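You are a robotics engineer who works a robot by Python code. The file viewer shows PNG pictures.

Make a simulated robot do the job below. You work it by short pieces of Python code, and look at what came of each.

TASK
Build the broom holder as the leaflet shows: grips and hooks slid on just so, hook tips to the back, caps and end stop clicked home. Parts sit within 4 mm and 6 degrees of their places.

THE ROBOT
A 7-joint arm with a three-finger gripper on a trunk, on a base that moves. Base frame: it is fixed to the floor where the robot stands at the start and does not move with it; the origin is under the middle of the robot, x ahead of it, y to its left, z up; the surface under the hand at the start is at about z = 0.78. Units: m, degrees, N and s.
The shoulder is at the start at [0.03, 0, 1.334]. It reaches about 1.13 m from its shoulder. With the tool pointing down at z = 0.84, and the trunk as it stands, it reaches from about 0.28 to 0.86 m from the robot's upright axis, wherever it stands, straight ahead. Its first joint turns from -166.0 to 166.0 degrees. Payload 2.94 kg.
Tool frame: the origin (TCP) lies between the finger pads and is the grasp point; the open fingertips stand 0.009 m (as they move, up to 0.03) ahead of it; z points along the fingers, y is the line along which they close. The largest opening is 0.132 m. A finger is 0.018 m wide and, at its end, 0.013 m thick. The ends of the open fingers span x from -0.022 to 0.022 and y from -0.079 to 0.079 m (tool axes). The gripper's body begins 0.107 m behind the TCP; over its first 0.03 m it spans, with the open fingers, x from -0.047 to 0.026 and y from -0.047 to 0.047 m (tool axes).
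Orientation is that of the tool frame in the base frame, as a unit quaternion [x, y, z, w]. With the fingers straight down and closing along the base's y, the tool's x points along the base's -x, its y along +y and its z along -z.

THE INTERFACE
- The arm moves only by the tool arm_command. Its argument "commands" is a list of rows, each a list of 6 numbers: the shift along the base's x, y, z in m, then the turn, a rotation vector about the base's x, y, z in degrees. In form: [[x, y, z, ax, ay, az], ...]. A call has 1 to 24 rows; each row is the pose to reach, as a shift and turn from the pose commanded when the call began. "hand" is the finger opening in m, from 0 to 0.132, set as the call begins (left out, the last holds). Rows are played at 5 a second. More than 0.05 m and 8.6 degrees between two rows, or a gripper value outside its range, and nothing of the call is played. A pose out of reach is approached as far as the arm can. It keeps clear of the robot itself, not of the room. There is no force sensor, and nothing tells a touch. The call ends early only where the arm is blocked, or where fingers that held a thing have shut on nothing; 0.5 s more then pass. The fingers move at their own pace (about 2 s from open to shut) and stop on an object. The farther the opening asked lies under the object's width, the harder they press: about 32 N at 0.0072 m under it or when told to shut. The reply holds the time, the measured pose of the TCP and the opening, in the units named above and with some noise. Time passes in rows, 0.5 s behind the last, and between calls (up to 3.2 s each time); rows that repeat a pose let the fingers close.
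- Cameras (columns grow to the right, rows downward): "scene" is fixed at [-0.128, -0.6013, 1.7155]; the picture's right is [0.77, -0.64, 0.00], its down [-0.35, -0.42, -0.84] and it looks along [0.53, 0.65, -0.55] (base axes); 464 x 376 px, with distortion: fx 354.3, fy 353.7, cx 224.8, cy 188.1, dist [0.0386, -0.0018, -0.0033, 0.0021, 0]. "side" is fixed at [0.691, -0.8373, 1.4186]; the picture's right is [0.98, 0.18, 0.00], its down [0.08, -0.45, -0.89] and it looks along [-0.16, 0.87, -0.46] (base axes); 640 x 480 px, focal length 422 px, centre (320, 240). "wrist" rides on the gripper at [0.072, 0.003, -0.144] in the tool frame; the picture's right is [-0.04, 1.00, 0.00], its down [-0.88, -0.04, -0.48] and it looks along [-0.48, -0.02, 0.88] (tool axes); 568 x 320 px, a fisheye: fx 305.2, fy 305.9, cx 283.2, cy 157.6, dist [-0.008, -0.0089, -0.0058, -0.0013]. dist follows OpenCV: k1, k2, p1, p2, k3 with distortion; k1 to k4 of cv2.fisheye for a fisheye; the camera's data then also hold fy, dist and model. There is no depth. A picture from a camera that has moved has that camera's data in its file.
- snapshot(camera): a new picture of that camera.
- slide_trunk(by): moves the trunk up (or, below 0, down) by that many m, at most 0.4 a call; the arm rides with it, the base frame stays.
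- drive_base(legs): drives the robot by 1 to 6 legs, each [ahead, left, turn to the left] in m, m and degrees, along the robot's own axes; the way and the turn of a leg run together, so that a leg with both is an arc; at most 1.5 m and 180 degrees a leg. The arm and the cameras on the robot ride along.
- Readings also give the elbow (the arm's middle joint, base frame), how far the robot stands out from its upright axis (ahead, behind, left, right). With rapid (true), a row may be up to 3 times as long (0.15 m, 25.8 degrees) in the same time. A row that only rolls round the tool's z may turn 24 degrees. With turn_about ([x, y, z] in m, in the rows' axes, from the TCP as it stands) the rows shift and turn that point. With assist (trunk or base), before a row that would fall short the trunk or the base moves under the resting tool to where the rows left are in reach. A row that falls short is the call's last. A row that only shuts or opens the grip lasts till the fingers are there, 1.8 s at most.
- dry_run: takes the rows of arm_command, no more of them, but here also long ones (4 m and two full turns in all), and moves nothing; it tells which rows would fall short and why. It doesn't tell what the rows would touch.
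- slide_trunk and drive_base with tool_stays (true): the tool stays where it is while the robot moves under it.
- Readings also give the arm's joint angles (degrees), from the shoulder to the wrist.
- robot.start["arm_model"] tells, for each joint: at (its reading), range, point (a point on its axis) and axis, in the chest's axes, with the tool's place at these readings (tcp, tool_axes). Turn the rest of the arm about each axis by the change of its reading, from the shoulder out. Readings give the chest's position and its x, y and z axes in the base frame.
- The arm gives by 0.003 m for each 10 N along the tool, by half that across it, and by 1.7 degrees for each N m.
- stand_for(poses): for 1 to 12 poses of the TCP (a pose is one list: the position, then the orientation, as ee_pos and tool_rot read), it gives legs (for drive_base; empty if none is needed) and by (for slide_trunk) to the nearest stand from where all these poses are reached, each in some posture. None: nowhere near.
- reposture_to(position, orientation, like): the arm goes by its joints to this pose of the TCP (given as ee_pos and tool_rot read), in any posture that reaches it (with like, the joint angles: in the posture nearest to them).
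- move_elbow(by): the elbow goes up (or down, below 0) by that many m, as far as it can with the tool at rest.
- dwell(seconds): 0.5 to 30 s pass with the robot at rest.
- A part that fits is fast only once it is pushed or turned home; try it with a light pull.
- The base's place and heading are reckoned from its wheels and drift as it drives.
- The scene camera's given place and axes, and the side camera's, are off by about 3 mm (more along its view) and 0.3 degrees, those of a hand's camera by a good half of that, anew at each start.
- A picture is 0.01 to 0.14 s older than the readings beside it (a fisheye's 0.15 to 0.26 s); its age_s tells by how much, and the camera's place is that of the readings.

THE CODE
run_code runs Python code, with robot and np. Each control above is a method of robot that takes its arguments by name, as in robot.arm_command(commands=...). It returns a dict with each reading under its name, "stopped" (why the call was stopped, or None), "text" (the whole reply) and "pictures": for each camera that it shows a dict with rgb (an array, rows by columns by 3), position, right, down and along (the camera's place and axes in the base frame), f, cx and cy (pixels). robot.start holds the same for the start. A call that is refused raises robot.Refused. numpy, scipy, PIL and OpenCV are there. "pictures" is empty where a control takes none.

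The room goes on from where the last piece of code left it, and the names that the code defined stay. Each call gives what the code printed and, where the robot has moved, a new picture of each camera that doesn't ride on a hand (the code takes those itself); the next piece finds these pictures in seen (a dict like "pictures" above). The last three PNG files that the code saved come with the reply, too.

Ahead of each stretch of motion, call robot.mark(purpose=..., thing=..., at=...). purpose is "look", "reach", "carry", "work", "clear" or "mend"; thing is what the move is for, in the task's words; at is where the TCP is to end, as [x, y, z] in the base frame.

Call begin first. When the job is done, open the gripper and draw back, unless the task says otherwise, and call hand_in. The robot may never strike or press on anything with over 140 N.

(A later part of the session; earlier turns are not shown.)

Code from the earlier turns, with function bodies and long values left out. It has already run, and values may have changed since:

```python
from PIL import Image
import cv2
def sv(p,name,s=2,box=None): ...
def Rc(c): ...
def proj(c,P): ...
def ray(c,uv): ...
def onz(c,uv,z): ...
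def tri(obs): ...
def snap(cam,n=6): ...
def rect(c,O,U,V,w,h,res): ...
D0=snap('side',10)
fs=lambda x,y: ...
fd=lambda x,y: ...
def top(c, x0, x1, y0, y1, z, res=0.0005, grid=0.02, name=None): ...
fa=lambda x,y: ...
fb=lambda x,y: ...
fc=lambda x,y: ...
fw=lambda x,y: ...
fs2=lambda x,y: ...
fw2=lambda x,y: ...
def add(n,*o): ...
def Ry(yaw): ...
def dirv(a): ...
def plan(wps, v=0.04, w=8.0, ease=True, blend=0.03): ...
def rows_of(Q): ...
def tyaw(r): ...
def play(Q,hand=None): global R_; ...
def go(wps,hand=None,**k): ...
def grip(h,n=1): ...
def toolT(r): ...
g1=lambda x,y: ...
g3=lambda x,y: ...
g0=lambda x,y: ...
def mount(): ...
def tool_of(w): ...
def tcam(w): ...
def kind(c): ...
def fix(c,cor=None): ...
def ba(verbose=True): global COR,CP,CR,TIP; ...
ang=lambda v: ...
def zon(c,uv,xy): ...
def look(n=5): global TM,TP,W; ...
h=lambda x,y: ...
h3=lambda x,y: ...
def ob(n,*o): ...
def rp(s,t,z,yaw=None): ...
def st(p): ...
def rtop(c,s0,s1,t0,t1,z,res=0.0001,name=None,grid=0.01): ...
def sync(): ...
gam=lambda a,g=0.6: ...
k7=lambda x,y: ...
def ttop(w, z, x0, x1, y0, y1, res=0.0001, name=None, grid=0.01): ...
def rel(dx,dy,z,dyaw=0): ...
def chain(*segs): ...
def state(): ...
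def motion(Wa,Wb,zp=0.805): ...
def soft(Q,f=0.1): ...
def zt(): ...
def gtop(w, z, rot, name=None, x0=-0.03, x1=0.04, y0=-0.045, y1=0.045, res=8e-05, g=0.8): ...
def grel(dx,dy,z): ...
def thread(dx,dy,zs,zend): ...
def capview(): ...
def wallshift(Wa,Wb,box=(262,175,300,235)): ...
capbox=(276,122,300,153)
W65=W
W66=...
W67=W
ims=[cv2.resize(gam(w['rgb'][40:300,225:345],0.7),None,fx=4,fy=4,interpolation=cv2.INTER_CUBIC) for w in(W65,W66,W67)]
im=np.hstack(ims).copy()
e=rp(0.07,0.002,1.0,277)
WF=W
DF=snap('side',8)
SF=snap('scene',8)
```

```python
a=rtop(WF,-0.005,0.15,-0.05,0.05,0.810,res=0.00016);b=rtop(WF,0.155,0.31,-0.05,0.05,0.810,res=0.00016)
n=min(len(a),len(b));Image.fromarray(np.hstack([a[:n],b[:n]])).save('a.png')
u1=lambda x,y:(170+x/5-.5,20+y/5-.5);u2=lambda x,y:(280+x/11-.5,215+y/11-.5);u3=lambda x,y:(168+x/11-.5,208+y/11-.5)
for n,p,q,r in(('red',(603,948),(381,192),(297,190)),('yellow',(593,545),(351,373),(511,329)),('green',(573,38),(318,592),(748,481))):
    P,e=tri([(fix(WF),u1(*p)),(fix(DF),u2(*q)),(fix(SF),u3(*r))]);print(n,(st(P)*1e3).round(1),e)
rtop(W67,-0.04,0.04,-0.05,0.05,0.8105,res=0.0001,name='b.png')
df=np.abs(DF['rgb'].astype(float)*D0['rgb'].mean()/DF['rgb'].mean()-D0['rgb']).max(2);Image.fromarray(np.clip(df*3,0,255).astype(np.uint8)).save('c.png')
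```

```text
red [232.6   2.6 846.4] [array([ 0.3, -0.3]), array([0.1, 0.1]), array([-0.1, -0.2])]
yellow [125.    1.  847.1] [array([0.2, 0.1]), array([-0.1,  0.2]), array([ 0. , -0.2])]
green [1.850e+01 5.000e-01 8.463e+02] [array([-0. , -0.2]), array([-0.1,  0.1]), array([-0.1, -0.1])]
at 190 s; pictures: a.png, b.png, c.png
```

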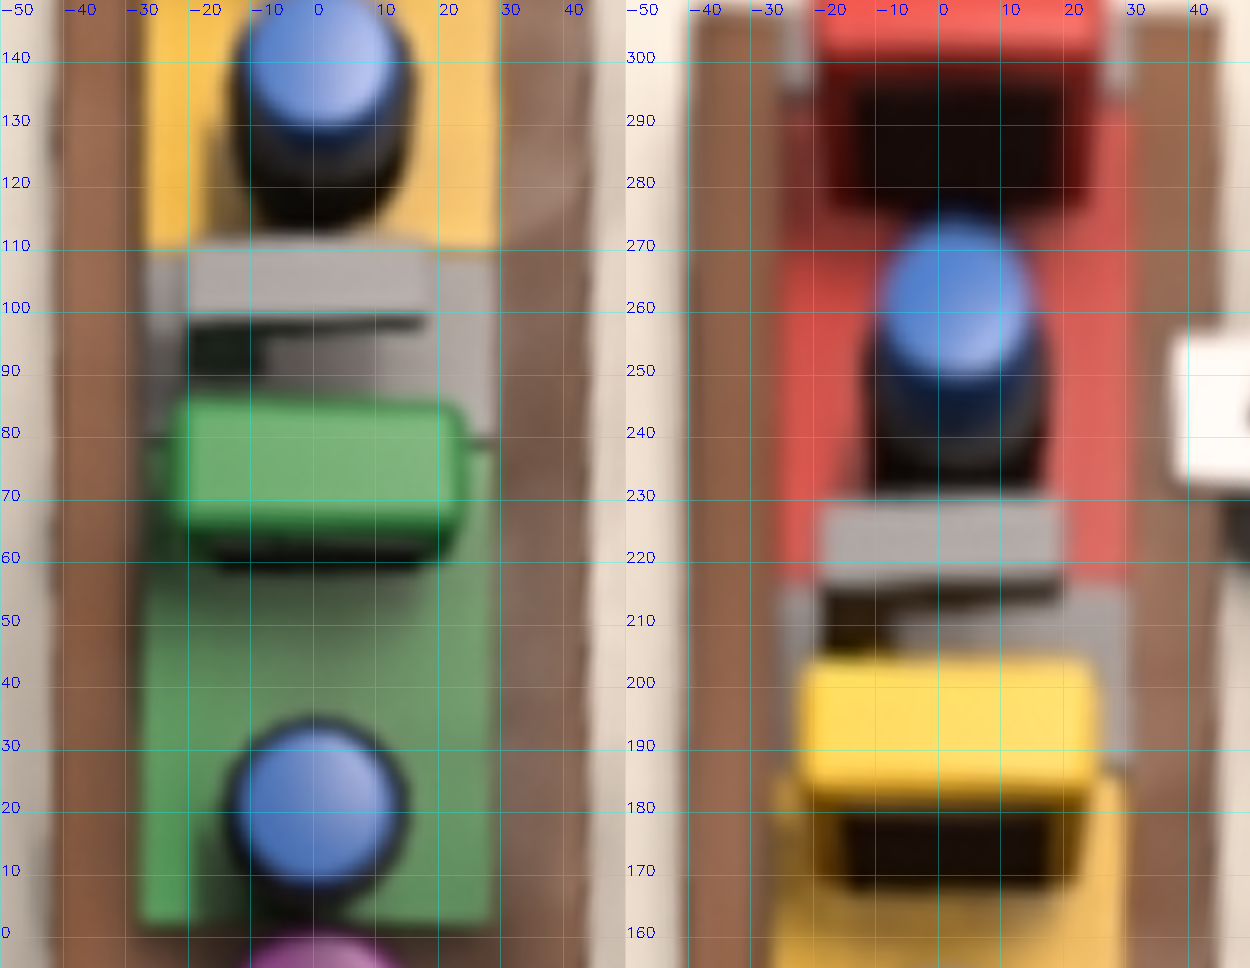

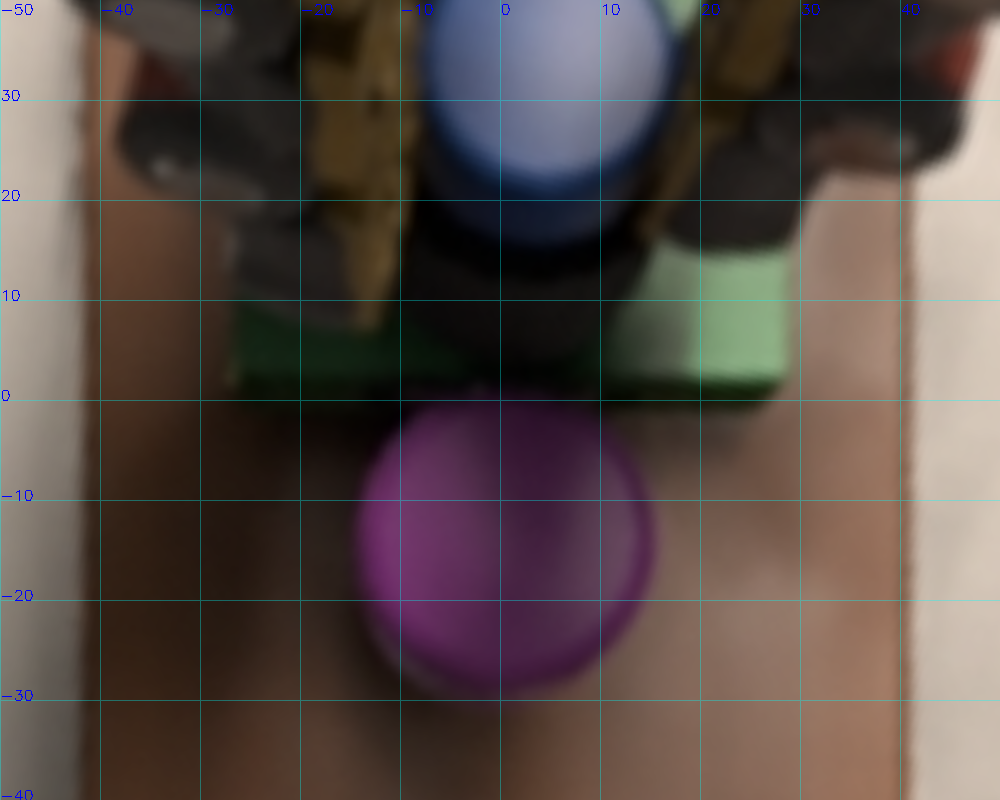

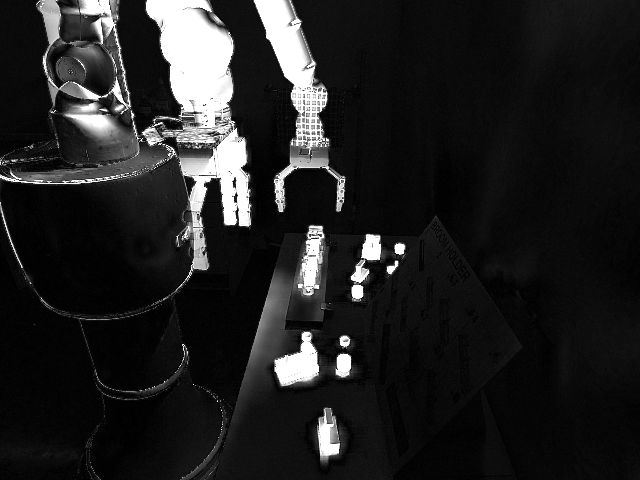

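Request:
hand_in()

```text
Handed in.
```

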